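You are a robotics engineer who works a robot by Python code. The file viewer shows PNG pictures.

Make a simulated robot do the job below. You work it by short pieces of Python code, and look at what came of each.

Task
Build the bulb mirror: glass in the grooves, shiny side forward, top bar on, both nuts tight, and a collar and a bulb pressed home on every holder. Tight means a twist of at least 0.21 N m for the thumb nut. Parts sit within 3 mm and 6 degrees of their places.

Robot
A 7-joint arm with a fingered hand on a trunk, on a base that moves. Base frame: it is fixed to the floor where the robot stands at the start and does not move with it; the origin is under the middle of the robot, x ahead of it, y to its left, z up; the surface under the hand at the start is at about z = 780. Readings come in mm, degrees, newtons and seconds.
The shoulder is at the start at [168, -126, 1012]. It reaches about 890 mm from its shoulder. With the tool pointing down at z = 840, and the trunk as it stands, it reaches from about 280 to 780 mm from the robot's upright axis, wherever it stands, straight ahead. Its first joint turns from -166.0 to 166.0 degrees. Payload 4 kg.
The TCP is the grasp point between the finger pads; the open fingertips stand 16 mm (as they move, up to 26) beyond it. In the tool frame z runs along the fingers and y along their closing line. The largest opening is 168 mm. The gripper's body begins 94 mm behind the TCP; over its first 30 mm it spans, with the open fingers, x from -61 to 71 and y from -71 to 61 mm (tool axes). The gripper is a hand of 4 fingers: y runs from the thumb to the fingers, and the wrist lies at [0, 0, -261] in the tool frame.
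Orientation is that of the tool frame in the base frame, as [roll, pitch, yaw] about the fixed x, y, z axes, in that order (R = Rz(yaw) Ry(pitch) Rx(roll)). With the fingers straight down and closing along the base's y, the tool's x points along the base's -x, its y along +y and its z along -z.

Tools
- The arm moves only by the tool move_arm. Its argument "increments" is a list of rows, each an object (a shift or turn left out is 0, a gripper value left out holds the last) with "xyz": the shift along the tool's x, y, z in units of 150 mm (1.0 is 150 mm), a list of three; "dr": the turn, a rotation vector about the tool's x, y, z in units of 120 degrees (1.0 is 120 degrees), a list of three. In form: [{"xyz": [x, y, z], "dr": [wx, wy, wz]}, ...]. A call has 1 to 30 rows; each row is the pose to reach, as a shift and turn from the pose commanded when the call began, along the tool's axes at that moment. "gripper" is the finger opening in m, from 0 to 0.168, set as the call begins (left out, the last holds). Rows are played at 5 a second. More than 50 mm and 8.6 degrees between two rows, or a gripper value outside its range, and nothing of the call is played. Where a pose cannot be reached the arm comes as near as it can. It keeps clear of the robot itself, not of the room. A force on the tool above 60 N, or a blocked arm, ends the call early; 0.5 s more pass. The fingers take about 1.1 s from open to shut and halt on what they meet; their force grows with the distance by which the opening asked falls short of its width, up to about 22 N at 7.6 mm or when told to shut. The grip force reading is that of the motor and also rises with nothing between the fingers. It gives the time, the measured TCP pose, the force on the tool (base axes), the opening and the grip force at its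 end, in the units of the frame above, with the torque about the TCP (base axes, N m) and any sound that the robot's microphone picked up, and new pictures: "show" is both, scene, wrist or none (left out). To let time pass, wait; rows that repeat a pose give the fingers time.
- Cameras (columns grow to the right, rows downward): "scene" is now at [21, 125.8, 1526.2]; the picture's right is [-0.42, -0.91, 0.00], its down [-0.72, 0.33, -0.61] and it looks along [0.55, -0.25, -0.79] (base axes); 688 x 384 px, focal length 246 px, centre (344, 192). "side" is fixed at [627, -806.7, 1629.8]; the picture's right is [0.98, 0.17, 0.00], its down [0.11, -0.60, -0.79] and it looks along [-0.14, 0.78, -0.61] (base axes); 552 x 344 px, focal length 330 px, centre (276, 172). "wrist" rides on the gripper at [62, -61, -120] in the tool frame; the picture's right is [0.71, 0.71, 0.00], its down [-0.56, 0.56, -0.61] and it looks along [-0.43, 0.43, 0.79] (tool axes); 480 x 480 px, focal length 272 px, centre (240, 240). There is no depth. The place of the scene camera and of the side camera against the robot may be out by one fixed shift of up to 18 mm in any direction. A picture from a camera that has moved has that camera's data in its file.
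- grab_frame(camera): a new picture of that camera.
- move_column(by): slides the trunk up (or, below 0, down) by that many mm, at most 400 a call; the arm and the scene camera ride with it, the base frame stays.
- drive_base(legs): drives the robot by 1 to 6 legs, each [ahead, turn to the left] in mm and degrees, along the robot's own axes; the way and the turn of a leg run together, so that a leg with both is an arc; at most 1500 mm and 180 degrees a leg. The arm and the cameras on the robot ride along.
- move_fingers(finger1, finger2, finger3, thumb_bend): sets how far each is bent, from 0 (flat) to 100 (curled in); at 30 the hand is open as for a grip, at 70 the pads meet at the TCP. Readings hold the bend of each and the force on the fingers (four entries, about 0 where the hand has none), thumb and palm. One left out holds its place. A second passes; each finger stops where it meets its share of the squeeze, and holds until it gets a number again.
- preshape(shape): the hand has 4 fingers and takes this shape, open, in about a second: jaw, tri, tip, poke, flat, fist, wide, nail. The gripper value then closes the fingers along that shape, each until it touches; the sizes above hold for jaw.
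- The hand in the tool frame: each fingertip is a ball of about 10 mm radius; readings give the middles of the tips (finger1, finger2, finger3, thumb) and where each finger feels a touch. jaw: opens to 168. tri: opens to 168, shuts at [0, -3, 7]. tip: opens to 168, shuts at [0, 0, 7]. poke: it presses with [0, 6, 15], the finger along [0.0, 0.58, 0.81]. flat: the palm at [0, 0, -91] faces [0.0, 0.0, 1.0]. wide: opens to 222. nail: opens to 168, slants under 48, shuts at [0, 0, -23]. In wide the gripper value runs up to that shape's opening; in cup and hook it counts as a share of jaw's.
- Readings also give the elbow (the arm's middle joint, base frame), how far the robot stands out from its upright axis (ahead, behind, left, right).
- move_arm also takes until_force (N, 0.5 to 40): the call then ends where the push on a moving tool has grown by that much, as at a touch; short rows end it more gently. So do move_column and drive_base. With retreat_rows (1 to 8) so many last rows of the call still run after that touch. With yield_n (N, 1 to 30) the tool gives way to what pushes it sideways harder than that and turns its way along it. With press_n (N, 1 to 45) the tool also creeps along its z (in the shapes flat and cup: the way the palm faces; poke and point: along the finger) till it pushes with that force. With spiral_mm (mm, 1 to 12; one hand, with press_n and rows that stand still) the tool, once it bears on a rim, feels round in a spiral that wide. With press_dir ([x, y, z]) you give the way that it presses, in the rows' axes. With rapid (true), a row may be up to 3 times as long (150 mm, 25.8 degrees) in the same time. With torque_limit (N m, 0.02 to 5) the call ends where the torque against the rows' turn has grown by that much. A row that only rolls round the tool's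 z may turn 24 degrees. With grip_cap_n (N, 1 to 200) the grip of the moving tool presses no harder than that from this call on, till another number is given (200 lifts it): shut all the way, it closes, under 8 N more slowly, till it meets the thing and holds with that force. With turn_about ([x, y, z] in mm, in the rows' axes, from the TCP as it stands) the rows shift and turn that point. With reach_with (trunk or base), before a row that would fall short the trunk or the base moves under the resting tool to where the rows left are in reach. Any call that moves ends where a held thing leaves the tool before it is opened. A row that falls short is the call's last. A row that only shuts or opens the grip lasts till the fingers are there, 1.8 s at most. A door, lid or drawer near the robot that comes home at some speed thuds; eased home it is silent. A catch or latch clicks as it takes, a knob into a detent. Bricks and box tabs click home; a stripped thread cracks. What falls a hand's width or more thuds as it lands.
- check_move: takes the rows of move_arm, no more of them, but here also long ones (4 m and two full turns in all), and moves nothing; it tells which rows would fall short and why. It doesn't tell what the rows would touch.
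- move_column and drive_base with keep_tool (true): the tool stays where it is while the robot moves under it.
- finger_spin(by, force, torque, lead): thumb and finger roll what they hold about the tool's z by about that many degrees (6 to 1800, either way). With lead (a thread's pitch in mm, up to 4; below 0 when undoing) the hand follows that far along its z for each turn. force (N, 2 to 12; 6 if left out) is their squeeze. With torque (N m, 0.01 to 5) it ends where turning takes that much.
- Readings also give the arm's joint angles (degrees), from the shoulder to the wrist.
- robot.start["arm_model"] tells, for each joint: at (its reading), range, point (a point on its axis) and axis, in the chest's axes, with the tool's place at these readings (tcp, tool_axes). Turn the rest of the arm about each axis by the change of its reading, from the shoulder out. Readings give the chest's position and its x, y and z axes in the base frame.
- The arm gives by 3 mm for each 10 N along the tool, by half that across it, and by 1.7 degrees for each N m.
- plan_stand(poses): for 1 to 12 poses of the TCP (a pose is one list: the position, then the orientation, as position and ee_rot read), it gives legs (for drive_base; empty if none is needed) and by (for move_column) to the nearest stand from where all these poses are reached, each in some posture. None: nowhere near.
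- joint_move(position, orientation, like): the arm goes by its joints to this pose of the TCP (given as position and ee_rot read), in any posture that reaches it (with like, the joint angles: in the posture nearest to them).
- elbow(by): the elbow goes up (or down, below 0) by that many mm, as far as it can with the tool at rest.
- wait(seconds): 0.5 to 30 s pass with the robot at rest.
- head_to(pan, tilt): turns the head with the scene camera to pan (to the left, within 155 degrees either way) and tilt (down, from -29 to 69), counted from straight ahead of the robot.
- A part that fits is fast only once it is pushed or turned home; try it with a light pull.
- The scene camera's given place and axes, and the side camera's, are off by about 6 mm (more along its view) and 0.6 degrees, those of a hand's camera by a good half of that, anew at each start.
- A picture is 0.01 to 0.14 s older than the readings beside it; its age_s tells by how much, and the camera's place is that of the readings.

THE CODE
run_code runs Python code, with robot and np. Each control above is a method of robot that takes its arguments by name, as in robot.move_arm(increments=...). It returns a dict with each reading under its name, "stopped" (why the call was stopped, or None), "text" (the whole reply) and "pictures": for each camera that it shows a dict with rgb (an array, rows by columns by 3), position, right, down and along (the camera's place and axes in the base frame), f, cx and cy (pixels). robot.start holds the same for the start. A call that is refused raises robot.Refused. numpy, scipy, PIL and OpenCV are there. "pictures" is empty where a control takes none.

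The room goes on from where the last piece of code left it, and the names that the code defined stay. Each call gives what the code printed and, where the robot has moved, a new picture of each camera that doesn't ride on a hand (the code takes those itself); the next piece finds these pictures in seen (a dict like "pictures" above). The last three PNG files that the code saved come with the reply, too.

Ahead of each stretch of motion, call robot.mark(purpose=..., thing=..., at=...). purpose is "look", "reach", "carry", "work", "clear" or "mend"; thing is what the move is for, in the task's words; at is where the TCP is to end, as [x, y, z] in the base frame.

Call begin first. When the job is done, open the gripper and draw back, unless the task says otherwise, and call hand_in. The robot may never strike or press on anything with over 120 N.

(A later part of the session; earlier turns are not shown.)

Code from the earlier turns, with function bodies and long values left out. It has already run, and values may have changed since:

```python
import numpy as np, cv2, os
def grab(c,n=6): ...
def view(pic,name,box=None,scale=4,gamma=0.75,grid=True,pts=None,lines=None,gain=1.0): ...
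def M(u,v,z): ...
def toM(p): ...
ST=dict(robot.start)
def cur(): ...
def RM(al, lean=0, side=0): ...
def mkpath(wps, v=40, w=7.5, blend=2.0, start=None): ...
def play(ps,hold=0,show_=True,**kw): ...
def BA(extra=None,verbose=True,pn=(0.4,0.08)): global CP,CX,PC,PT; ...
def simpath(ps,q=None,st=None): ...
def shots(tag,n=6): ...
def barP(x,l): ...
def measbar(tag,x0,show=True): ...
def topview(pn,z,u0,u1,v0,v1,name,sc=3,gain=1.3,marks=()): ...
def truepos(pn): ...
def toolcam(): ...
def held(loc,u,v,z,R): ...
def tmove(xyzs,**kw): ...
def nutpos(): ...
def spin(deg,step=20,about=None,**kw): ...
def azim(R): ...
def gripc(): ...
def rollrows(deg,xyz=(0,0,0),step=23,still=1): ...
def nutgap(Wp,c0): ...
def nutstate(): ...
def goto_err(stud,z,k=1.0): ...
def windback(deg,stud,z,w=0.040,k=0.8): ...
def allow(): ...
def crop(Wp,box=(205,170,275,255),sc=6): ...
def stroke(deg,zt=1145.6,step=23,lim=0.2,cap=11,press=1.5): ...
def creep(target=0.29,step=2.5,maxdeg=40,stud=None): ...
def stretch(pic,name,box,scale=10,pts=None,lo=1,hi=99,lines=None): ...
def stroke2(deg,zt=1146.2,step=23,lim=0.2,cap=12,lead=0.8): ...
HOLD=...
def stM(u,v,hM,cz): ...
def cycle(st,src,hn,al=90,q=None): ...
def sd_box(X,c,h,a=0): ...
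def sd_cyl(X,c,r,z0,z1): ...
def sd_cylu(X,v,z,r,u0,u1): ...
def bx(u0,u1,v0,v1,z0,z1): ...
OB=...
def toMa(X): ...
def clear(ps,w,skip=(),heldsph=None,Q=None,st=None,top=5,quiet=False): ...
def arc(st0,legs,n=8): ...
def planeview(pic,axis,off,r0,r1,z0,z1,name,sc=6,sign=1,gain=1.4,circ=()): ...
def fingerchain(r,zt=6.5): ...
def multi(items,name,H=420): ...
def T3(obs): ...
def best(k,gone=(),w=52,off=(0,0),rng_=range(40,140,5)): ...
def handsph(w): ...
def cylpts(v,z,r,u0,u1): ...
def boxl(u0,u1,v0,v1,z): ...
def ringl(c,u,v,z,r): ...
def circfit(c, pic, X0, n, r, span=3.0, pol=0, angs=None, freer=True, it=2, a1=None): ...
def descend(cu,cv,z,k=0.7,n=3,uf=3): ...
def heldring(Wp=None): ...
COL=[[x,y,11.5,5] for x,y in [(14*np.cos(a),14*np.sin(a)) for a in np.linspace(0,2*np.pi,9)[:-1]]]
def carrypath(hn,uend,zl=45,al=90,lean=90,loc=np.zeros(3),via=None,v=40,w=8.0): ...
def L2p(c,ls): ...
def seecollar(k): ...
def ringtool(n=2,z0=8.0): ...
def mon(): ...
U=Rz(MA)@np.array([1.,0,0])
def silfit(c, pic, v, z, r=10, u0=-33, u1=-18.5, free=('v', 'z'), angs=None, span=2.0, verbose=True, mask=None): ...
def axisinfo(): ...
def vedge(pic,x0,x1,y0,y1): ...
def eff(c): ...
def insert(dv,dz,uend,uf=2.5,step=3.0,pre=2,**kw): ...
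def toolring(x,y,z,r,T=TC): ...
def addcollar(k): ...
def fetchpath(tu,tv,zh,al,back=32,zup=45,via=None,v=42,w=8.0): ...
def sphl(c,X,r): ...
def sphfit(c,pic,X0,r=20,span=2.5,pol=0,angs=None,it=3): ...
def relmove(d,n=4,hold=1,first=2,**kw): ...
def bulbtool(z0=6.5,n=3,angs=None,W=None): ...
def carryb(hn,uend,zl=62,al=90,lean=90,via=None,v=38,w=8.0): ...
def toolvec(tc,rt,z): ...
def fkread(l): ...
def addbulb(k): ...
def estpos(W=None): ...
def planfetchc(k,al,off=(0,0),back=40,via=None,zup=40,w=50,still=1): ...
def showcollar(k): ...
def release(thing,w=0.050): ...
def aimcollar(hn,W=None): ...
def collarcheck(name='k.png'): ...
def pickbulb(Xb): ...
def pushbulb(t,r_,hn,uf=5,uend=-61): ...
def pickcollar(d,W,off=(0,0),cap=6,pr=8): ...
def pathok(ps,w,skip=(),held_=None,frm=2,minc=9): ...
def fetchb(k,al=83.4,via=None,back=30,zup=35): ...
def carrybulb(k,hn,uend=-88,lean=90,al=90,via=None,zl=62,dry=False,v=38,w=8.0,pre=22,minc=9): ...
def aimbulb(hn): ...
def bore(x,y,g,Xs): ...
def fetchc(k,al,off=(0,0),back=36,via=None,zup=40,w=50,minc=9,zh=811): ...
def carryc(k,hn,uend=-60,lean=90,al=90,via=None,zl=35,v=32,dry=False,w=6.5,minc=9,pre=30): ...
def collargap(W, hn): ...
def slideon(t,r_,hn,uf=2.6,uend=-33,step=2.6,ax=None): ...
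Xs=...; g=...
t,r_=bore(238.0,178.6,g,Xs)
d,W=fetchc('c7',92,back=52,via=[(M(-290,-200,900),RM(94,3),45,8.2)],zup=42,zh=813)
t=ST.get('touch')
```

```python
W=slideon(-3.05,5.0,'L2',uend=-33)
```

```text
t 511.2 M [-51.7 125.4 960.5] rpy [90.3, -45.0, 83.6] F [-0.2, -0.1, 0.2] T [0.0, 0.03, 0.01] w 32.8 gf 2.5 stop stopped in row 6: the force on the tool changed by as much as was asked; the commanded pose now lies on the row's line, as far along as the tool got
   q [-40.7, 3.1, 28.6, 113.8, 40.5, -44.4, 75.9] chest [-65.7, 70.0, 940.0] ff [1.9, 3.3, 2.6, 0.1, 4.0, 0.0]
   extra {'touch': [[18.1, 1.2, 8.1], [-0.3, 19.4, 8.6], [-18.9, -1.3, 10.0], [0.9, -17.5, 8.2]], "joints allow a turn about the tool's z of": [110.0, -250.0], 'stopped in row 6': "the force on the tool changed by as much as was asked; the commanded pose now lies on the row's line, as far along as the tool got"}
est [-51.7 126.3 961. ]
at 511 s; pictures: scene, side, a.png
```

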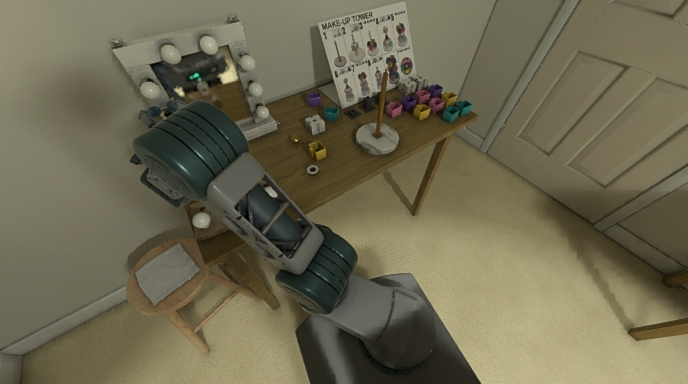

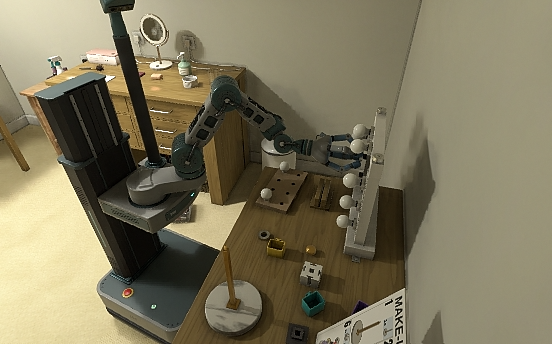

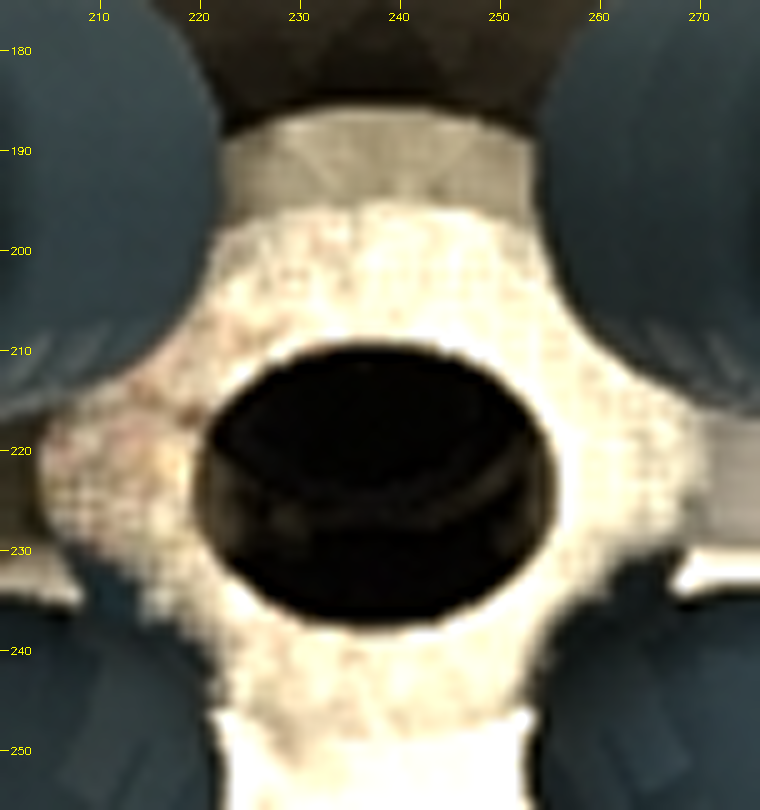

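```python
W=grab('wrist',12)
def dark(W,name,box=(214,200,262,244),sc=18,top=45,lines=None):
    q=dict(W); q['rgb']=np.clip(np.asarray(W['rgb'],float)/top,0,1)*255; view(q,name,box=box,scale=sc,gamma=0.9,lines=lines)
dark(W,'a.png',top=35)
```

```text
at 511 s; pictures: a.png
```

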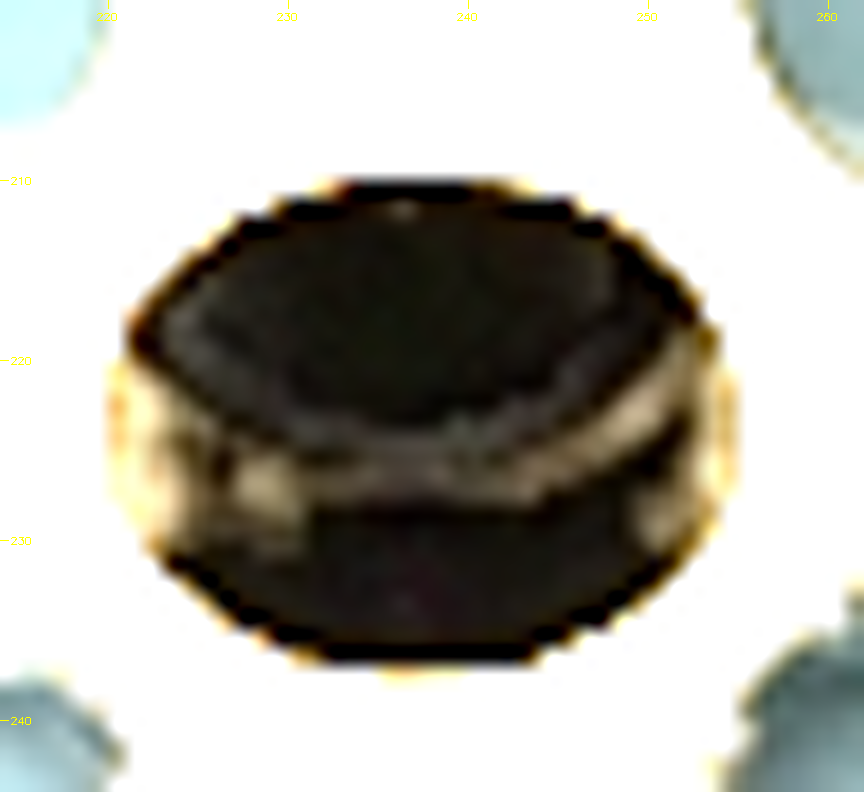

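```python
p,R=cur(); dl=toolvec(1.0,-0.7,0)
ps=[(p+dl,R),(p+dl+U*0.7,R)]+[(p+dl+U*(0.7+2.5*i),R) for i in range(1,8)]
play(ps,until_force=2.8)
W=grab('wrist',4); print('est',estpos(W)); stretch(W,'a.png',(200,175,276,256),10,lo=0,hi=90)
```

```text
t 513.6 M [-37.8 125.6 960.2] rpy [90.2, -44.9, 83.5] F [-2.6, 0.6, -0.2] T [0.0, 0.02, 0.0] w 33.0 gf 2.9 stop stopped in row 9: the force on the tool changed by as much as was asked; the commanded pose now lies on the row's line, as far along as the tool got
   q [-39.5, 2.5, 30.5, 110.4, 38.9, -43.5, 74.1] chest [-65.8, 70.0, 940.0] ff [2.1, 3.9, 3.0, 0.0, 3.5, 0.0]
   extra {'touch': [[18.6, 0.4, 7.6], [-1.0, 18.8, 8.2], [-19.0, -0.4, 8.4], [0.6, -18.1, 8.8]], "joints allow a turn about the tool's z of": [110.0, -250.0], 'stopped in row 9': "the force on the tool changed by as much as was asked; the commanded pose now lies on the row's line, as far along as the tool got"}
est [-38.  126.5 959.9]
at 514 s; pictures: scene, side, a.png
```

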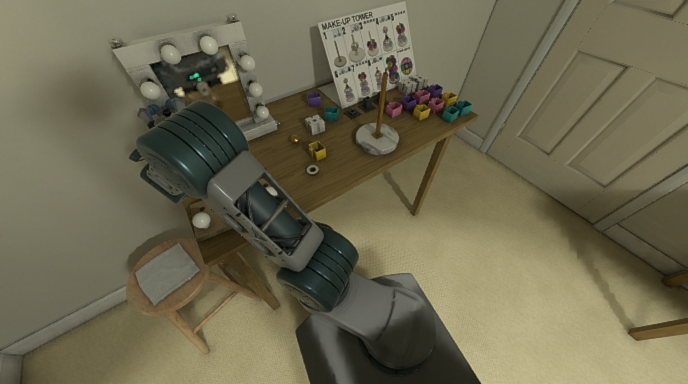

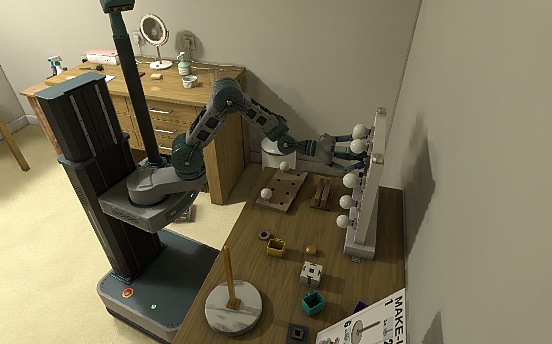

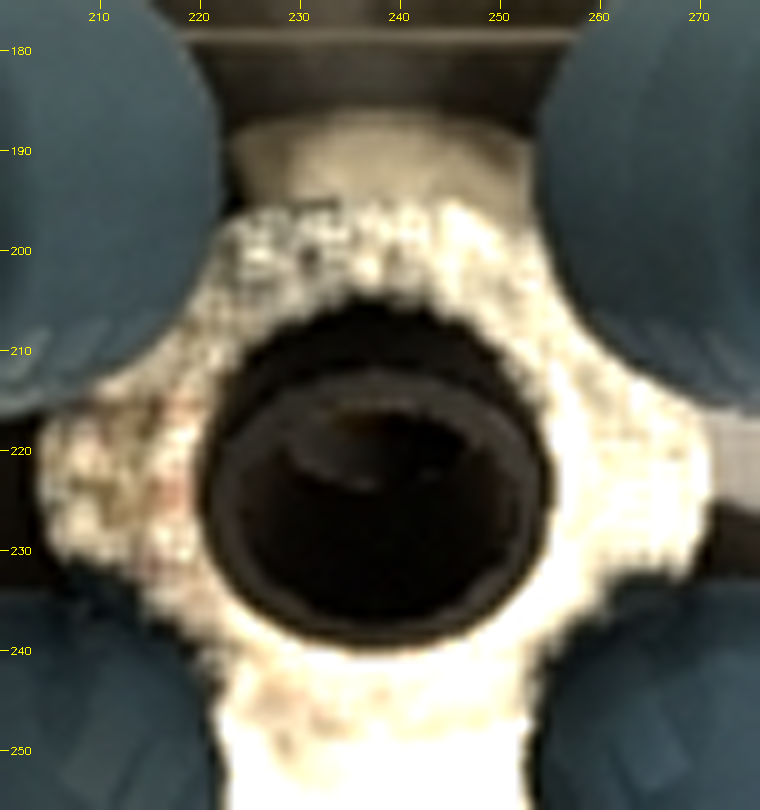

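```python
release('collar',0.054); addcollar('L2'); W=collarcheck(); collargap(W,'L2')
```

```text
released 54.7 [0.1, 0.1, 0.0, 0.0, 0.1, 0.1] None
collar r 19.26 offset t,r -0.32 -0.18 => gap about 0.5 res 0.0 0.12
at 515 s; pictures: scene, side, k.png
```

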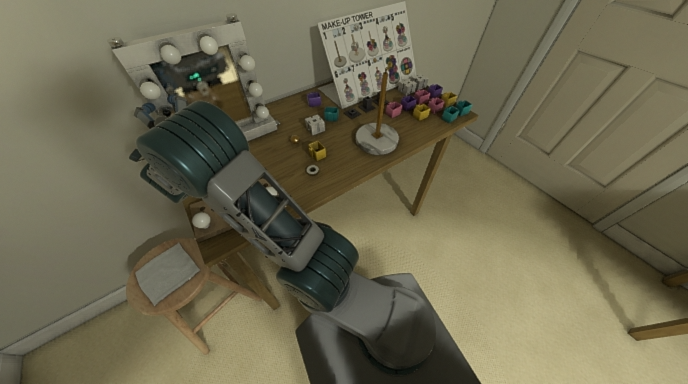

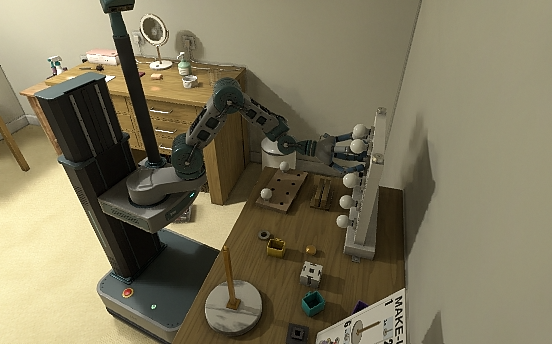

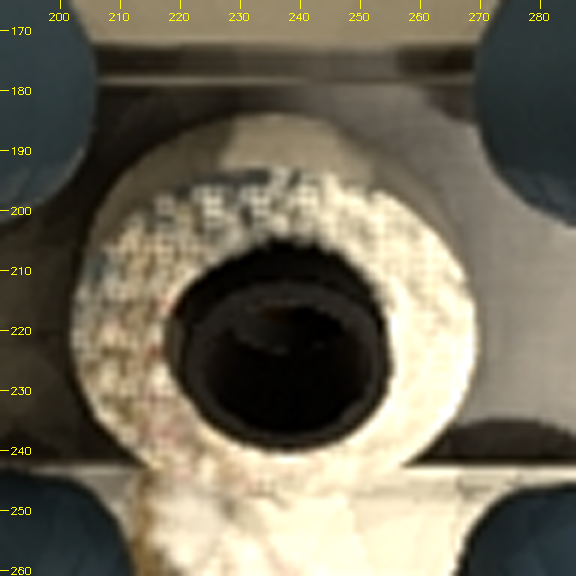

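```python
Xb,gb=fetchb('b8',back=34)
if np.linalg.norm(Xb-gb)<4:
    X0,X1=pickbulb(Xb)
    ps=carrybulb('b8','L2',al=90,uend=-88)
    if not ST['stopped']: g,Xs,W=aimbulb('L2')
```

```text
clear [(18.0, 'b8', 'tip', 14), (29.4, 'colL2', 'tip', 0), (30.6, 'bulbL1', 'tip', 0), (30.8, 'hL2', 'tip', 0), (38.0, 'postL', 'tip', 0), (45.3, 'colL1', 'tip', 0)]
17 J4max 124.0 J5 41.0 J6 -45.0 73.0 err 0.1
every row is in reach
t 518.6 M [-323.8  174.7  865. ] rpy [-179.8, -0.1, 32.2] F [-0.7, 0.5, 0.5] T [0.03, 0.01, 0.02] w 53.7 gf 0.1 stop None
   q [-40.0, 2.4, 10.0, 100.5, -0.7, 69.4, 79.7] chest [-65.7, 70.0, 940.0] ff [0.1, 0.0, 0.0, 0.1, 0.0, 0.0]
   extra {"joints allow a turn about the tool's z of": [100.0, -260.0]}
bulb in tool [-0.4  3.5 38.5] 0.05 by geometry [-0.2  3.4 39. ] est [-324.7  175.   864.2]
t 519.9 M [-319.1  172.3  831.3] rpy [-179.8, -0.2, 32.2] F [-0.3, -0.7, 0.9] T [0.0, -0.02, -0.05] w 53.7 gf 0.0 stop None
   q [-39.6, 2.5, 12.4, 104.0, -0.6, 63.4, 79.1] chest [-65.9, 69.9, 940.0] ff [0.0, 0.0, 0.0, 0.0, 0.0, 0.0]
   extra {"joints allow a turn about the tool's z of": [100.0, -260.0]}
before [-1.8 -1.5  6.1] 0.05
t 521.3 M [-319.2  172.5  831.3] rpy [-179.8, -0.2, 32.2] F [-0.1, 0.0, -0.3] T [0.0, -0.06, 0.03] w 34.7 gf 5.4 stop None
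   q [-39.7, 2.5, 12.4, 104.1, -0.6, 63.4, 79.1] chest [-65.8, 70.0, 940.0] ff [4.4, 5.8, 5.8, 0.0, 6.5, 0.1]
   extra {'mean force': [-0.19, -0.23, 0.45], 'touch': [[18.8, 0.3, 6.6], [-0.2, 20.2, 6.7], [-20.8, 0.4, 7.2], [0.9, -19.9, 7.2]], "joints allow a turn about the tool's z of": [100.0, -260.0]}
after [-1.4  0.1  6.3] 0.06
clear [(23.5, 'postL', 'held', 15), (29.3, 'tray', 'held', 0), (36.3, 'bulbL1', 'tip', 15), (42.8, 'glass', 'held', 15), (45.6, 'table', 'held', 0), (55.9, 'colL1', 'held', 15)]
19 J4max 130.0 J5 49.0 J6 -47.0 72.0 err 0.1
every row is in reach
t 525.5 M [-90.6 126.3 960.6] rpy [90.3, -44.7, 83.4] F [0.0, -0.7, -0.2] T [0.0, -0.04, -0.01] w 35.6 gf 7.8 stop None
   q [-43.9, 3.3, 24.8, 122.5, 47.5, -46.1, 83.1] chest [-65.7, 70.0, 940.0] ff [6.7, 7.8, 7.3, 0.1, 7.8, 0.1]
   extra {'touch': [[18.9, -0.3, 6.3], [0.0, 18.9, 6.7], [-20.9, -0.1, 6.6], [0.0, -19.2, 6.9]], "joints allow a turn about the tool's z of": [110.0, -260.0]}
est [-90.5 126.6 960.6] stem t,r,z -1.0 -1.18 43.9 0.01 holder by geometry 0.1 -0.19 56.5 touch [[18.9, -0.3, 6.3], [0.0, 18.9, 6.7], [-20.9, -0.1, 6.6], [0.0, -19.2, 6.9]]
at 526 s; pictures: scene, side, w.png, c.png
```

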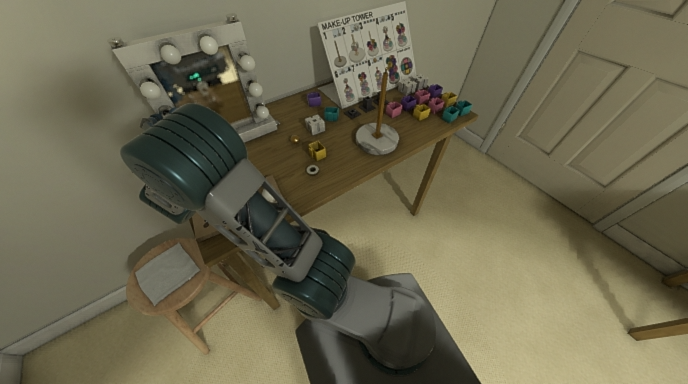

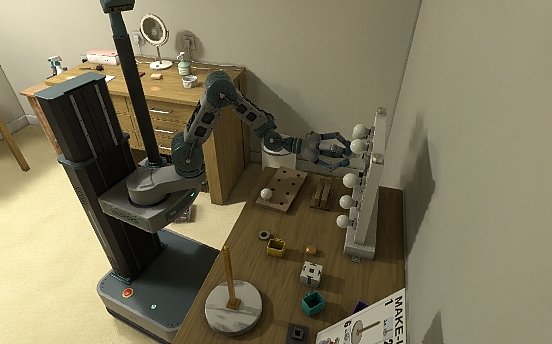

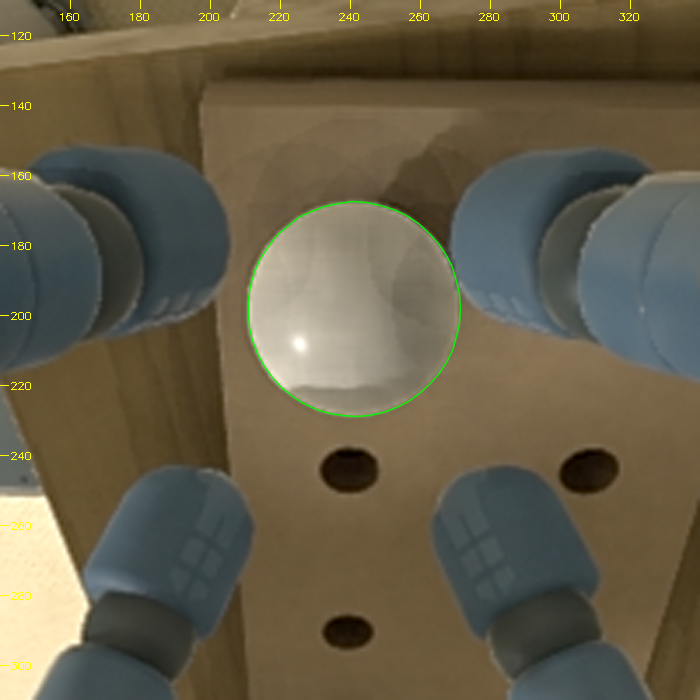

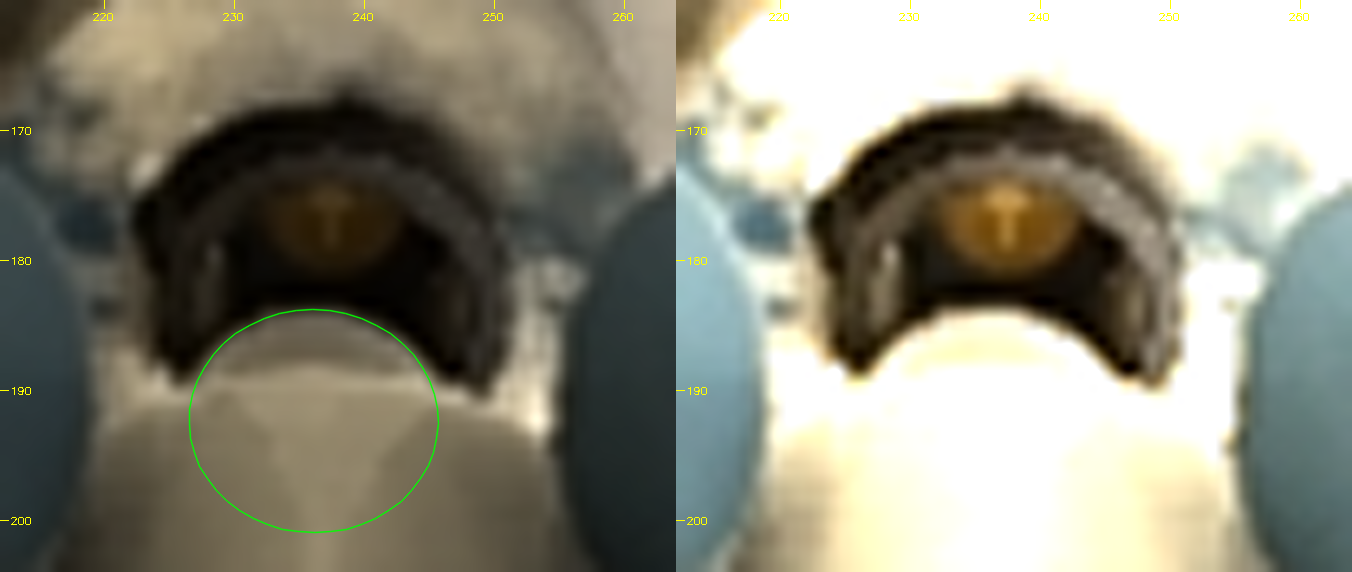

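```python
t,r_=bore(237.6,174.0,g,Xs)
W=pushbulb(t,r_,'L2',uend=-60)
```

```text
move 0.34 1.04 geometry 1.1 0.99
t 527.9 M [-68.2 127.  959.9] rpy [90.2, -44.8, 83.5] F [-1.9, 1.0, -0.8] T [0.01, -0.05, 0.05] w 36.3 gf 7.1 stop stopped in row 9: the force on the tool changed by as much as was asked; the commanded pose now lies on the row's line, as far along as the tool got
   q [-41.2, 1.7, 27.1, 117.4, 44.1, -44.8, 79.3] chest [-65.9, 70.0, 940.0] ff [7.0, 6.6, 7.3, 0.1, 7.9, 0.0]
   extra {'touch': [[18.8, -0.6, 5.9], [0.4, 20.3, 6.9], [-20.7, 0.0, 6.3], [0.7, -20.0, 6.4]], "joints allow a turn about the tool's z of": [110.0, -260.0], 'heard': 'snap', 'stopped in row 9': "the force on the tool changed by as much as was asked; the commanded pose now lies on the row's line, as far along as the tool got"}
est [-68.1 127.5 960.4] heard snap
at 528 s; pictures: scene, side, a.png
```

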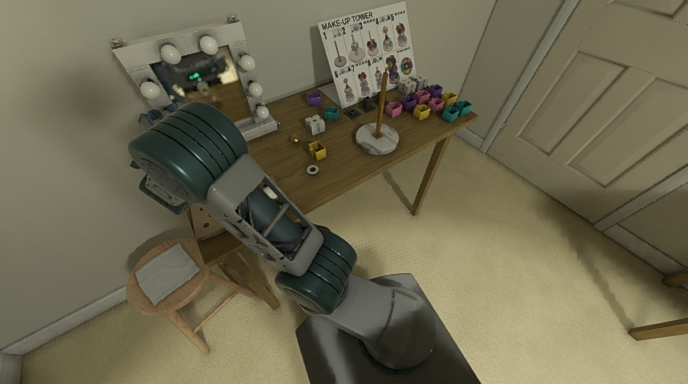

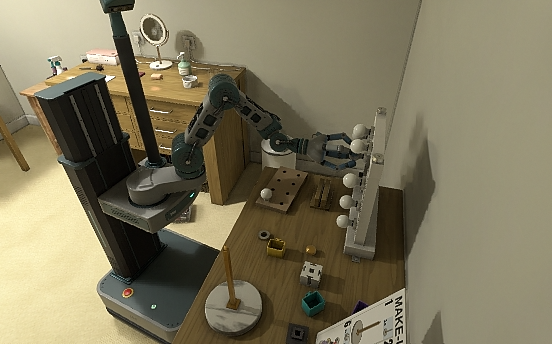

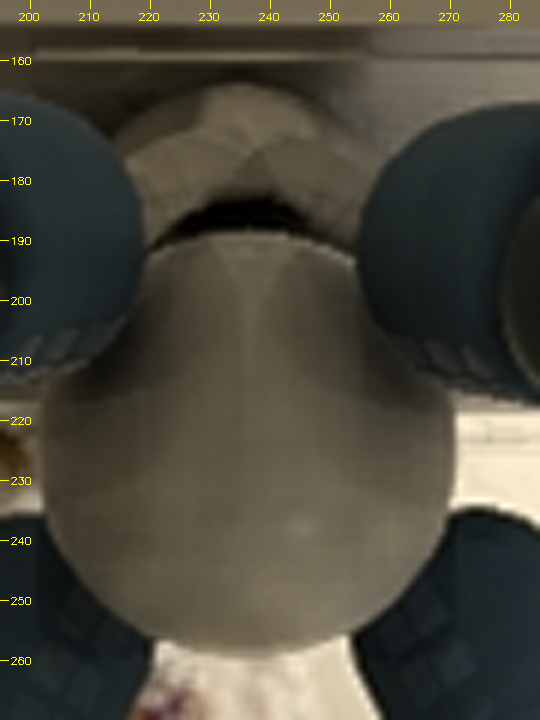

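```python
addbulb('L2')
OB['rack']=bx(-171.5,-131.5,10.5,131.5,780,829)
hv,hz=HOLD['L3']
print('collar')
for lean in (90,88,86):
  for side in (0,):
    for al in (90,96,102,108):
        Re=RM(al,lean,side); ps=[(M(u+17,hv,hz)-Re[:,2]*17,Re) for u in (-60,-50,-38)]
        Q=simpath(ps,q=[-42,3,45,105,55,-55,85]); res=clear(ps,36,Q=Q,skip=('hL3','postL'),quiet=True)[:3]; r2=clear(ps,52,skip=('hL3','postL'),quiet=True)[0]
        print(lean,side,al,res,r2,Q[0,3:].round())
print('bulb')
for lean in (84,80,76):
    for al in (90,96,102,108):
        Re=RM(al,lean); ps=[(M(u+6,hv,hz)-Re[:,2]*6,Re) for u in (-100,-88,-78,-68)]
        Q=simpath(ps,q=[-42,3,45,105,55,-55,85]); res=clear(ps,38,Q=Q,skip=('hL3','postL'),quiet=True)[:3]; r2=clear(ps,50,skip=('hL3','postL'),quiet=True)[0]
        print(lean,al,res,r2,Q[0,3:].round())
```

```text
collar
90 0 90 [(1.7, 'rack', 'finger', 0), (16.8, 'glass', 'tip', 2), (21.0, 'fbase', 'finger', 2)] (-0.9, 'rack', 'finger', 0) [112.  55. -54.  94.   0.]
90 0 96 [(5.4, 'rack', 'finger', 0), (16.6, 'glass', 'tip', 2), (18.2, 'fbase', 'finger', 2)] (2.9, 'rack', 'finger', 0) [112.  55. -53.  88.   0.]
90 0 102 [(4.3, 'rack', 'body', 2), (15.2, 'bulbL2', 'finger', 2), (15.9, 'fbase', 'finger', 2)] (4.3, 'rack', 'body', 2) [112.  56. -53.  83.   0.]
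90 0 108 [(1.7, 'rack', 'body', 0), (10.0, 'bulbL2', 'finger', 2), (13.9, 'fbase', 'finger', 2)] (1.7, 'rack', 'body', 0) [112.  57. -53.  78.   0.]
88 0 90 [(3.4, 'rack', 'finger', 0), (16.1, 'glass', 'tip', 2), (22.4, 'fbase', 'finger', 2)] (0.6, 'rack', 'finger', 0) [113.  51. -51.  90.   0.]
88 0 96 [(7.4, 'rack', 'finger', 0), (16.4, 'glass', 'tip', 2), (18.9, 'bulbL2', 'finger', 2)] (4.8, 'rack', 'finger', 0) [113.  52. -51.  85.   0.]
88 0 102 [(8.8, 'rack', 'body', 2), (13.4, 'bulbL2', 'finger', 2), (17.0, 'glass', 'tip', 2)] (8.8, 'rack', 'body', 2) [113.  52. -51.  79.   0.]
88 0 108 [(5.3, 'rack', 'body', 1), (8.2, 'bulbL2', 'finger', 2), (15.6, 'fbase', 'finger', 2)] (5.3, 'rack', 'body', 1) [113.  53. -50.  74.   0.]
86 0 90 [(5.4, 'rack', 'finger', 0), (15.4, 'glass', 'tip', 2), (23.0, 'bulbL2', 'finger', 2)] (2.6, 'rack', 'finger', 0) [114.  48. -49.  87.   0.]
86 0 96 [(9.6, 'rack', 'finger', 0), (15.7, 'glass', 'tip', 2), (17.4, 'bulbL2', 'finger', 2)] (7.2, 'rack', 'finger', 0) [114.  48. -48.  81.   0.]
86 0 102 [(11.8, 'bulbL2', 'finger', 2), (12.6, 'rack', 'body', 0), (16.2, 'glass', 'tip', 2)] (11.1, 'bulbL2', 'finger', 2) [114.  49. -48.  76.   0.]
86 0 108 [(6.4, 'bulbL2', 'finger', 2), (9.1, 'rack', 'body', 0), (17.0, 'glass', 'tip', 2)] (5.0, 'bulbL2', 'finger', 2) [114.  50. -48.  71.   0.]
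bulb
84 90 [(0.1, 'rack', 'finger', 0), (28.7, 'bulbL2', 'finger', 3), (34.0, 'fbase', 'tip', 3)] (-2.4, 'rack', 'finger', 0) [124.  52. -49.  92.   0.]
84 96 [(4.9, 'rack', 'finger', 0), (24.6, 'bulbL2', 'finger', 3), (32.3, 'fbase', 'tip', 3)] (2.6, 'rack', 'finger', 0) [124.  53. -48.  87.   0.]
84 102 [(10.1, 'rack', 'finger', 0), (20.7, 'bulbL2', 'finger', 3), (30.9, 'fbase', 'tip', 3)] (8.1, 'rack', 'finger', 0) [124.  53. -48.  82.   0.]
84 108 [(9.1, 'rack', 'finger', 0), (16.7, 'bulbL2', 'finger', 3), (29.7, 'fbase', 'tip', 3)] (9.1, 'rack', 'finger', 0) [124.  54. -48.  76.   0.]
80 90 [(4.2, 'rack', 'finger', 0), (27.0, 'bulbL2', 'finger', 3), (34.8, 'fbase', 'tip', 3)] (1.7, 'rack', 'finger', 0) [124.  45. -43.  85.   0.]
80 96 [(8.9, 'rack', 'finger', 0), (22.4, 'bulbL2', 'finger', 3), (33.3, 'fbase', 'tip', 3)] (6.8, 'rack', 'finger', 0) [124.  46. -43.  80.   0.]
80 102 [(14.0, 'rack', 'finger', 0), (17.9, 'bulbL2', 'finger', 3), (32.0, 'fbase', 'tip', 3)] (12.2, 'rack', 'finger', 0) [125.  46. -42.  75.   0.]
80 108 [(10.5, 'rack', 'finger', 0), (13.7, 'bulbL2', 'finger', 3), (30.9, 'fbase', 'tip', 3)] (10.1, 'rack', 'finger', 0) [125.  47. -42.  69.   0.]
76 90 [(8.4, 'rack', 'finger', 0), (24.9, 'bulbL2', 'finger', 3), (35.8, 'fbase', 'tip', 3)] (6.1, 'rack', 'finger', 0) [124.  40. -36.  80.   0.]
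76 96 [(13.1, 'rack', 'finger', 0), (20.0, 'bulbL2', 'finger', 3), (34.4, 'fbase', 'tip', 3)] (11.0, 'rack', 'finger', 0) [124.  40. -36.  74.   0.]
76 102 [(15.3, 'bulbL2', 'finger', 3), (17.3, 'rack', 'finger', 0), (33.2, 'fbase', 'tip', 3)] (14.1, 'bulbL2', 'finger', 3) [124.  41. -36.  69.   0.]
76 108 [(10.9, 'bulbL2', 'finger', 3), (12.3, 'rack', 'finger', 0), (32.2, 'fbase', 'tip', 3)] (9.1, 'bulbL2', 'finger', 3) [124.  41. -36.  63.   0.]
at 528 s; pictures: none, as the robot has not moved
```

```python
import inspect
W,S,D=shots('pre3')
view(S,'s.png',scale=2); view(D,'d.png',scale=2.5); view(W,'w.png',scale=1.6)
print(toM(cur()[0]), ST.get('joints') or [k for k in ST])
```

```text
[-68.2 127.  959.9] ['stopped', 'text', 'clock', 'position', 'ee_rot', 'wrist_force', 'wrist_torque', 'width', 'gripper_force', 'shape', 'bend', 'finger forces', 'fingertips', 'touch', 'joint angles', 'elbow', "joints allow a turn about the tool's z of", 'trunk travel left (down, up)', 'robot x, y, heading', 'stands out', 'chest position', 'chest axes', 'head pan, tilt', 'heard', 'stopped in row 9', 'pictures']
at 528 s; pictures: s.png, d.png, w.png
```

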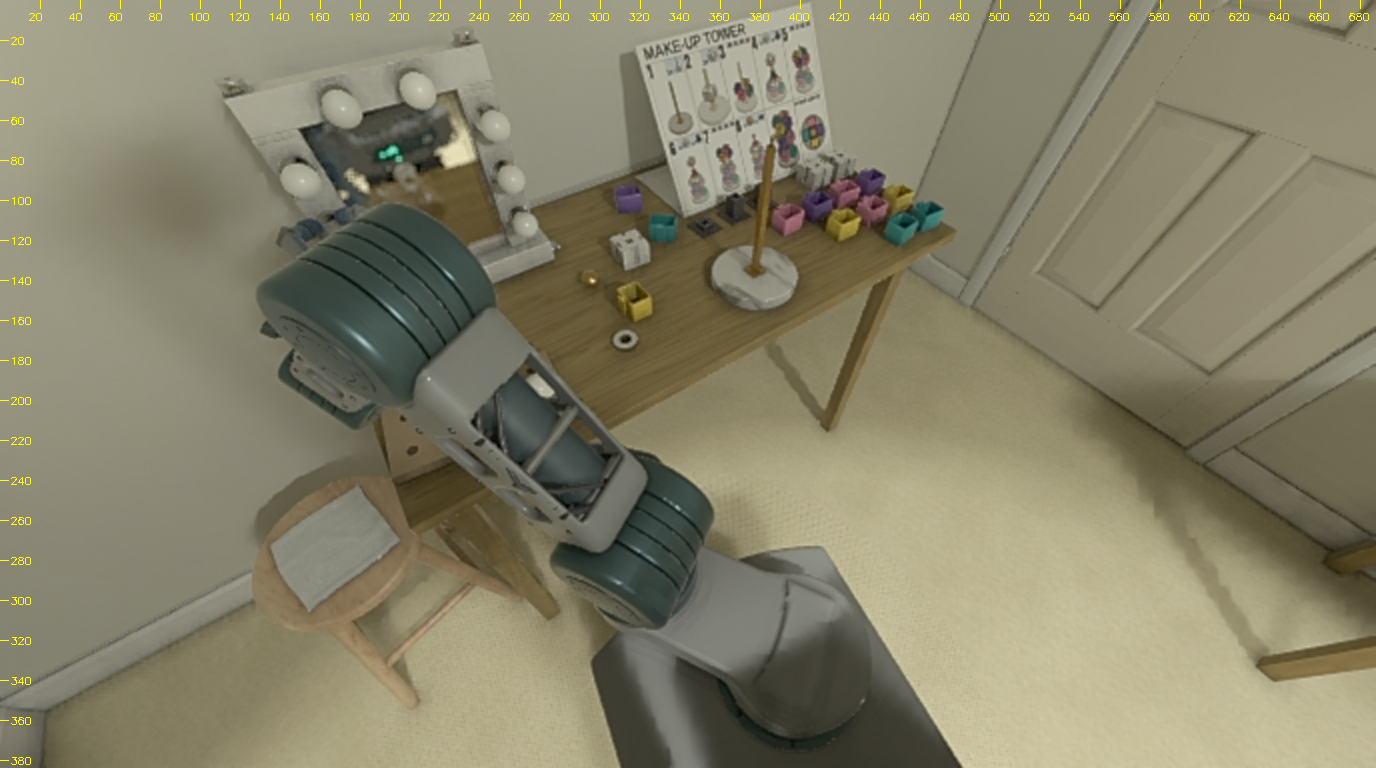

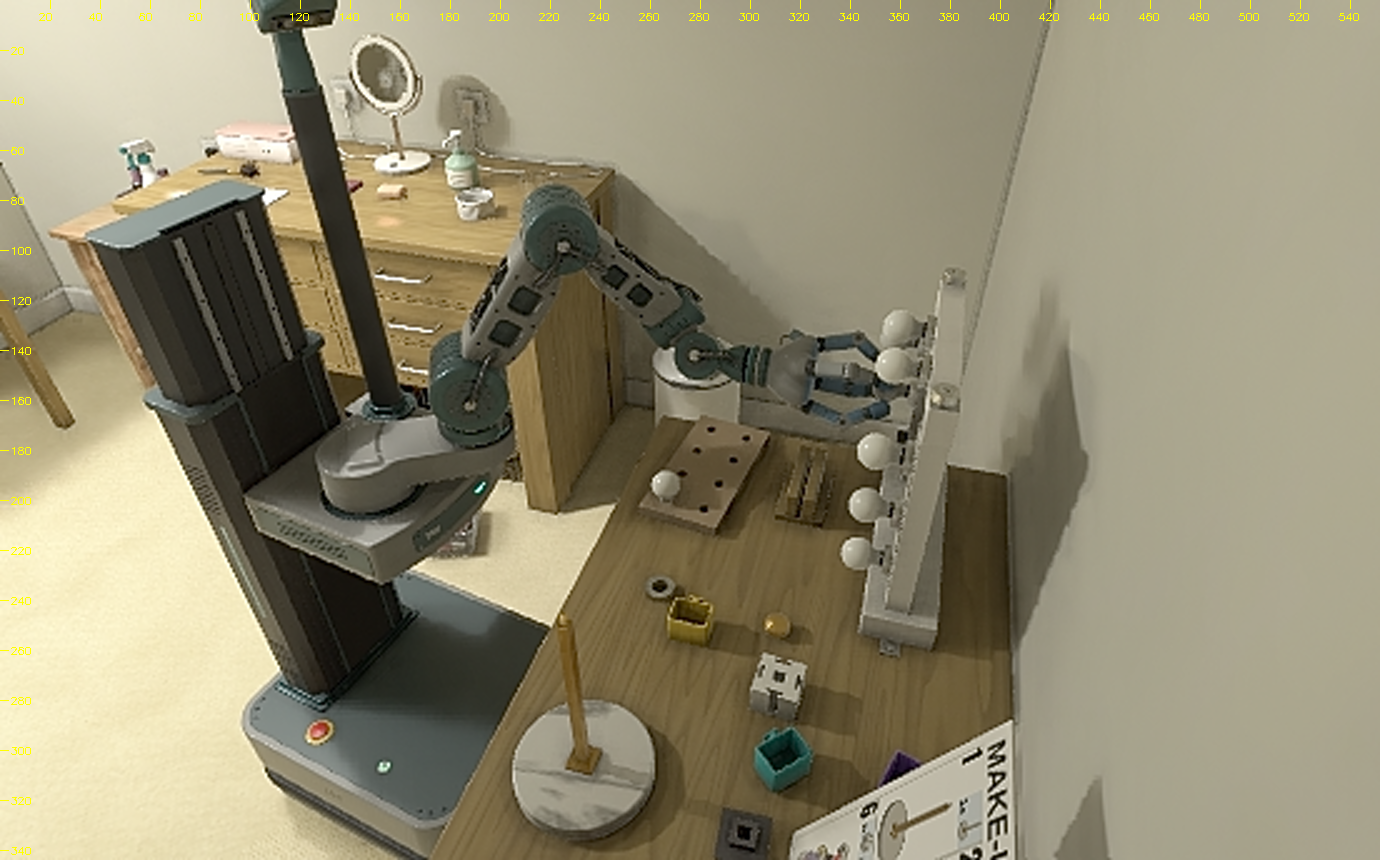

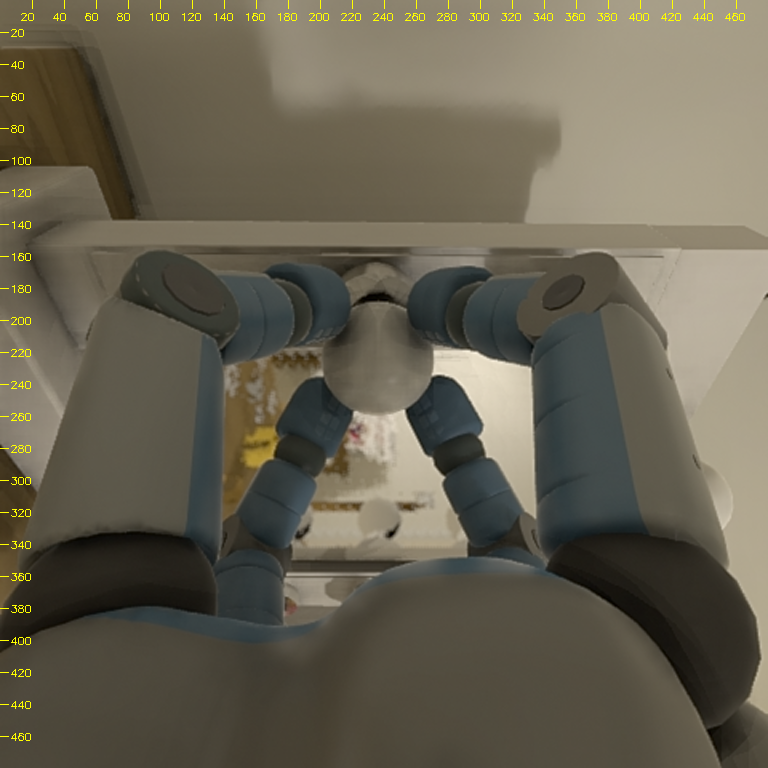

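```python
s=toM(PT['c3'])+[0.6,1.0,0]; print(s)
for al in (45,50,55,60,120,130,135,140):
    for off in ((0,0),(-4,0),(-4,3)):
        print(al,off,end=' ')
        clear([(M(s[0]+off[0],s[1]+off[1],813),RM(al)),(M(s[0],s[1],797.5),RM(al))],50,skip=('c3','table'),top=3)
for al in (50,135):
    ps=fetchpath(s[0],s[1],813,al,back=40,zup=45,via=[(M(-215,20,945),RM((90+al)/2,45),42,8)])
    Q=simpath(ps); print(al,len(ps),Q[-1].round(),Q[:,7].max()); clear(ps[2:],50,Q=Q[2:],skip=('c3',))
```

```text
[-302.6 -163.4  789.6]
45 (0, 0) clear [(13.5, 'yhook', 'finger', 1), (21.5, 'ycup', 'finger', 1), (57.9, 'tray', 'finger', 1)]
45 (-4, 0) clear [(13.5, 'yhook', 'finger', 1), (21.5, 'ycup', 'finger', 1), (57.9, 'tray', 'finger', 1)]
45 (-4, 3) clear [(13.5, 'yhook', 'finger', 1), (21.5, 'ycup', 'finger', 1), (57.9, 'tray', 'finger', 1)]
50 (0, 0) clear [(17.0, 'ycup', 'finger', 1), (17.9, 'yhook', 'finger', 1), (58.6, 'tray', 'finger', 1)]
50 (-4, 0) clear [(17.0, 'ycup', 'finger', 1), (17.9, 'yhook', 'finger', 1), (58.6, 'tray', 'finger', 1)]
50 (-4, 3) clear [(17.0, 'ycup', 'finger', 1), (17.9, 'yhook', 'finger', 1), (58.6, 'tray', 'finger', 1)]
55 (0, 0) clear [(12.5, 'ycup', 'finger', 1), (21.6, 'yhook', 'tip', 0), (59.7, 'tray', 'finger', 1)]
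55 (-4, 0) clear [(12.5, 'ycup', 'finger', 1), (21.6, 'yhook', 'tip', 1), (59.7, 'tray', 'finger', 1)]
55 (-4, 3) clear [(12.5, 'ycup', 'finger', 1), (21.6, 'yhook', 'tip', 1), (59.7, 'tray', 'finger', 1)]
60 (0, 0) clear [(8.1, 'ycup', 'finger', 1), (24.3, 'yhook', 'finger', 1), (61.1, 'tray', 'finger', 1)]
60 (-4, 0) clear [(8.1, 'ycup', 'finger', 1), (24.3, 'yhook', 'finger', 1), (61.1, 'tray', 'finger', 1)]
60 (-4, 3) clear [(8.1, 'ycup', 'finger', 1), (24.3, 'yhook', 'finger', 1), (61.1, 'tray', 'finger', 1)]
120 (0, 0) clear [(0.2, 'yhook', 'finger', 1), (10.5, 'ycup', 'finger', 1), (58.1, 'tray', 'finger', 1)]
120 (-4, 0) clear [(0.2, 'yhook', 'finger', 1), (10.5, 'ycup', 'finger', 1), (58.1, 'tray', 'finger', 1)]
120 (-4, 3) clear [(0.2, 'yhook', 'finger', 1), (10.5, 'ycup', 'finger', 1), (58.1, 'tray', 'finger', 1)]
130 (0, 0) clear [(8.9, 'yhook', 'finger', 1), (19.4, 'ycup', 'finger', 1), (57.6, 'tray', 'finger', 1)]
130 (-4, 0) clear [(8.9, 'yhook', 'finger', 1), (19.4, 'ycup', 'finger', 1), (57.6, 'tray', 'finger', 1)]
130 (-4, 3) clear [(8.9, 'yhook', 'finger', 1), (19.4, 'ycup', 'finger', 1), (57.6, 'tray', 'finger', 1)]
135 (0, 0) clear [(13.5, 'yhook', 'finger', 1), (21.5, 'ycup', 'finger', 1), (57.9, 'tray', 'finger', 1)]
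135 (-4, 0) clear [(13.5, 'yhook', 'finger', 1), (21.5, 'ycup', 'finger', 1), (57.9, 'tray', 'finger', 1)]
135 (-4, 3) clear [(13.5, 'yhook', 'finger', 1), (21.5, 'ycup', 'finger', 1), (57.9, 'tray', 'finger', 1)]
140 (0, 0) clear [(17.0, 'ycup', 'finger', 1), (17.9, 'yhook', 'finger', 1), (58.6, 'tray', 'finger', 1)]
140 (-4, 0) clear [(17.0, 'ycup', 'finger', 1), (17.9, 'yhook', 'finger', 1), (58.6, 'tray', 'finger', 1)]
140 (-4, 3) clear [(17.0, 'ycup', 'finger', 1), (17.9, 'yhook', 'finger', 1), (58.6, 'tray', 'finger', 1)]
50 19 [ -5.   8.   7. 115.  -0.  58.  72.   0.] 0.09293664021549838
clear [(14.8, 'table', 'tip', 16), (17.3, 'bulbL2', 'tip', 0), (18.0, 'yhook', 'finger', 16), (18.5, 'ycup', 'finger', 16), (39.3, 'bulbL1', 'tip', 0)]
135 19 [  6.  -9.   7. 115.  -0.  58.  -7.   0.] 0.09214597868533186
clear [(14.3, 'yhook', 'finger', 16), (14.8, 'table', 'tip', 16), (17.8, 'bulbL2', 'tip', 0), (22.1, 'ycup', 'tip', 16), (40.2, 'bulbL1', 'tip', 0)]
at 528 s; pictures: none, as the robot has not moved
```

```python
hv,hz=HOLD['L3']
q0=np.array([6,-9,7,115,0,58,-7.])
for lean in (86,87,88):
  for al in (98,101,104):
    Re=RM(al,lean); out=[]
    for u,dz,w in ((-37,0,34),(-37,0,50),(-60,0,34),(-60,0,50),(-60,3,34),(-75,3,34),(-75,8,34),(-90,12,34)):
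        pe=M(u+17,hv,hz+dz)-Re[:,2]*17
        r=clear([(pe,Re)],w,skip=('hL3','c3','postL','glass'),quiet=True)[0]; out.append((r[0],r[1][:6]))
    print(lean,al,out)
```

```text
86 98 [(15.1, 'rack'), (15.0, 'bulbL2'), (11.5, 'rack'), (9.1, 'rack'), (14.3, 'rack'), (10.6, 'rack'), (15.4, 'rack'), (18.2, 'rack')]
86 101 [(12.7, 'bulbL2'), (11.9, 'bulbL2'), (13.3, 'rack'), (11.6, 'rack'), (15.8, 'rack'), (13.1, 'rack'), (17.9, 'rack'), (20.7, 'rack')]
86 104 [(9.8, 'bulbL2'), (8.9, 'bulbL2'), (11.4, 'rack'), (11.4, 'rack'), (14.1, 'rack'), (14.1, 'rack'), (16.5, 'rack'), (17.6, 'rack')]
87 98 [(12.8, 'rack'), (12.8, 'rack'), (10.3, 'rack'), (7.8, 'rack'), (13.1, 'rack'), (9.7, 'rack'), (14.4, 'rack'), (17.1, 'rack')]
87 101 [(11.4, 'rack'), (11.4, 'rack'), (11.4, 'rack'), (10.3, 'rack'), (13.9, 'rack'), (12.2, 'rack'), (16.9, 'rack'), (19.6, 'rack')]
87 104 [(9.5, 'rack'), (9.5, 'rack'), (9.5, 'rack'), (9.5, 'rack'), (12.1, 'rack'), (13.5, 'rack'), (15.9, 'rack'), (17.0, 'rack')]
88 98 [(10.5, 'rack'), (10.5, 'rack'), (9.1, 'rack'), (6.7, 'rack'), (12.0, 'rack'), (8.9, 'rack'), (13.6, 'rack'), (15.9, 'rack')]
88 101 [(9.2, 'rack'), (9.2, 'rack'), (9.6, 'rack'), (9.1, 'rack'), (12.1, 'rack'), (11.3, 'rack'), (16.0, 'rack'), (18.5, 'rack')]
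88 104 [(7.7, 'rack'), (7.7, 'rack'), (7.7, 'rack'), (7.7, 'rack'), (10.2, 'rack'), (12.8, 'rack'), (15.1, 'rack'), (16.5, 'rack')]
at 528 s; pictures: none, as the robot has not moved
```

```python
s=toM(PT['c3'])+[0.6,1.0,0]
via=[(M(-215,10,940),RM(115,45),42,8)]
ps=fetchpath(s[0],s[1],813,139,back=42,zup=45,via=via); pathok(ps,50,skip=('c3',),frm=3,minc=9)
# dry carry
Rp=RM(139); p0=M(s[0],s[1],797.5); Re=RM(100,87); pe=M(-43,hv,hz+3)-Re[:,2]*17
wps=[(p0+[0,0,12],Rp,8),(p0+[0,0,45],Rp,22),(M(-215,10,900),RM(118,42),32,6.5),(M(-112,118,903),RM(101,80),32,6.5),(pe-Re[:,2]*18+[0,0,5],Re,20,6.5),(pe,Re,12)]
ps2=mkpath(wps,v=32,w=6.5,blend=2.0,start=(p0,Rp)); Q=simpath(ps2,q=simpath(ps)[-1,:7]); print(len(ps2),Q[-1].round(),Q[:,7].max(),Q[:,4].min().round(),Q[:,4].max().round(),Q[:,5].min().round(),Q[:,5].max().round(),Q[:,3].max().round())
clear(ps2[3:],34,Q=Q[3:],skip=('c3','hL3'),heldsph=COL,top=7)
release('bulb')
d,W=fetchc('c3',139,(0,0),back=42,via=via,zup=45,zh=813,w=50,minc=9)
```

```text
clear [(14.8, 'table', 'tip', 16), (17.3, 'yhook', 'finger', 16), (19.2, 'ycup', 'finger', 16), (25.3, 'bulbL2', 'tip', 0), (48.2, 'bulbL1', 'tip', 0), (66.0, 'tray', 'finger', 16)]
20 J4max 137.0 J5 48.0 J6 -46.0 64.0 err 0.1
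every row is in reach
23 [-41.   1.  40. 114.  50. -49.  78.   0.] 0.0983905391888405 -3.0 51.0 -50.0 61.0 137.0
clear [(14.5, 'rack', 'body', 19), (18.3, 'bulbL2', 'finger', 19), (23.3, 'ycup', 'tip', 0), (23.8, 'postL', 'tip', 19), (26.5, 'yhook', 'tip', 0), (31.4, 'fbase', 'tip', 19), (32.5, 'colL2', 'tip', 19)]
released 50.3 [0.0, 0.0, 0.0, 0.0, 0.0, 0.0] None
clear [(14.8, 'table', 'tip', 16), (17.3, 'yhook', 'finger', 16), (19.2, 'ycup', 'finger', 16), (24.7, 'bulbL2', 'tip', 0), (46.3, 'bulbL1', 'tip', 0), (66.0, 'tray', 'finger', 16)]
20 J4max 137.0 J5 48.0 J6 -46.0 64.0 err 0.1
every row is in reach
t 533.6 M [-301.2 -165.5  813.8] rpy [-179.9, 0.3, 87.9] F [-0.6, -0.7, 0.4] T [-0.04, 0.02, -0.01] w 50.7 gf 0.0 stop None
   q [6.6, -9.9, 7.0, 115.0, 0.6, 58.1, -11.2] chest [-65.8, 69.9, 940.0] ff [0.1, 0.0, 0.1, 0.0, 0.0, 0.0]
   extra {"joints allow a turn about the tool's z of": [200.0, -170.0]}
c3 seen [-302.4 -163.7  791.7] 10.39 0.02 [-302.3 -163.7  791.7] 18.97 0.1 planned [-303.2 -164.4  789.6]
rel [-1.2  1.2] est [-301.6 -165.5  813.5]
at 534 s; pictures: scene, side, w.png
```

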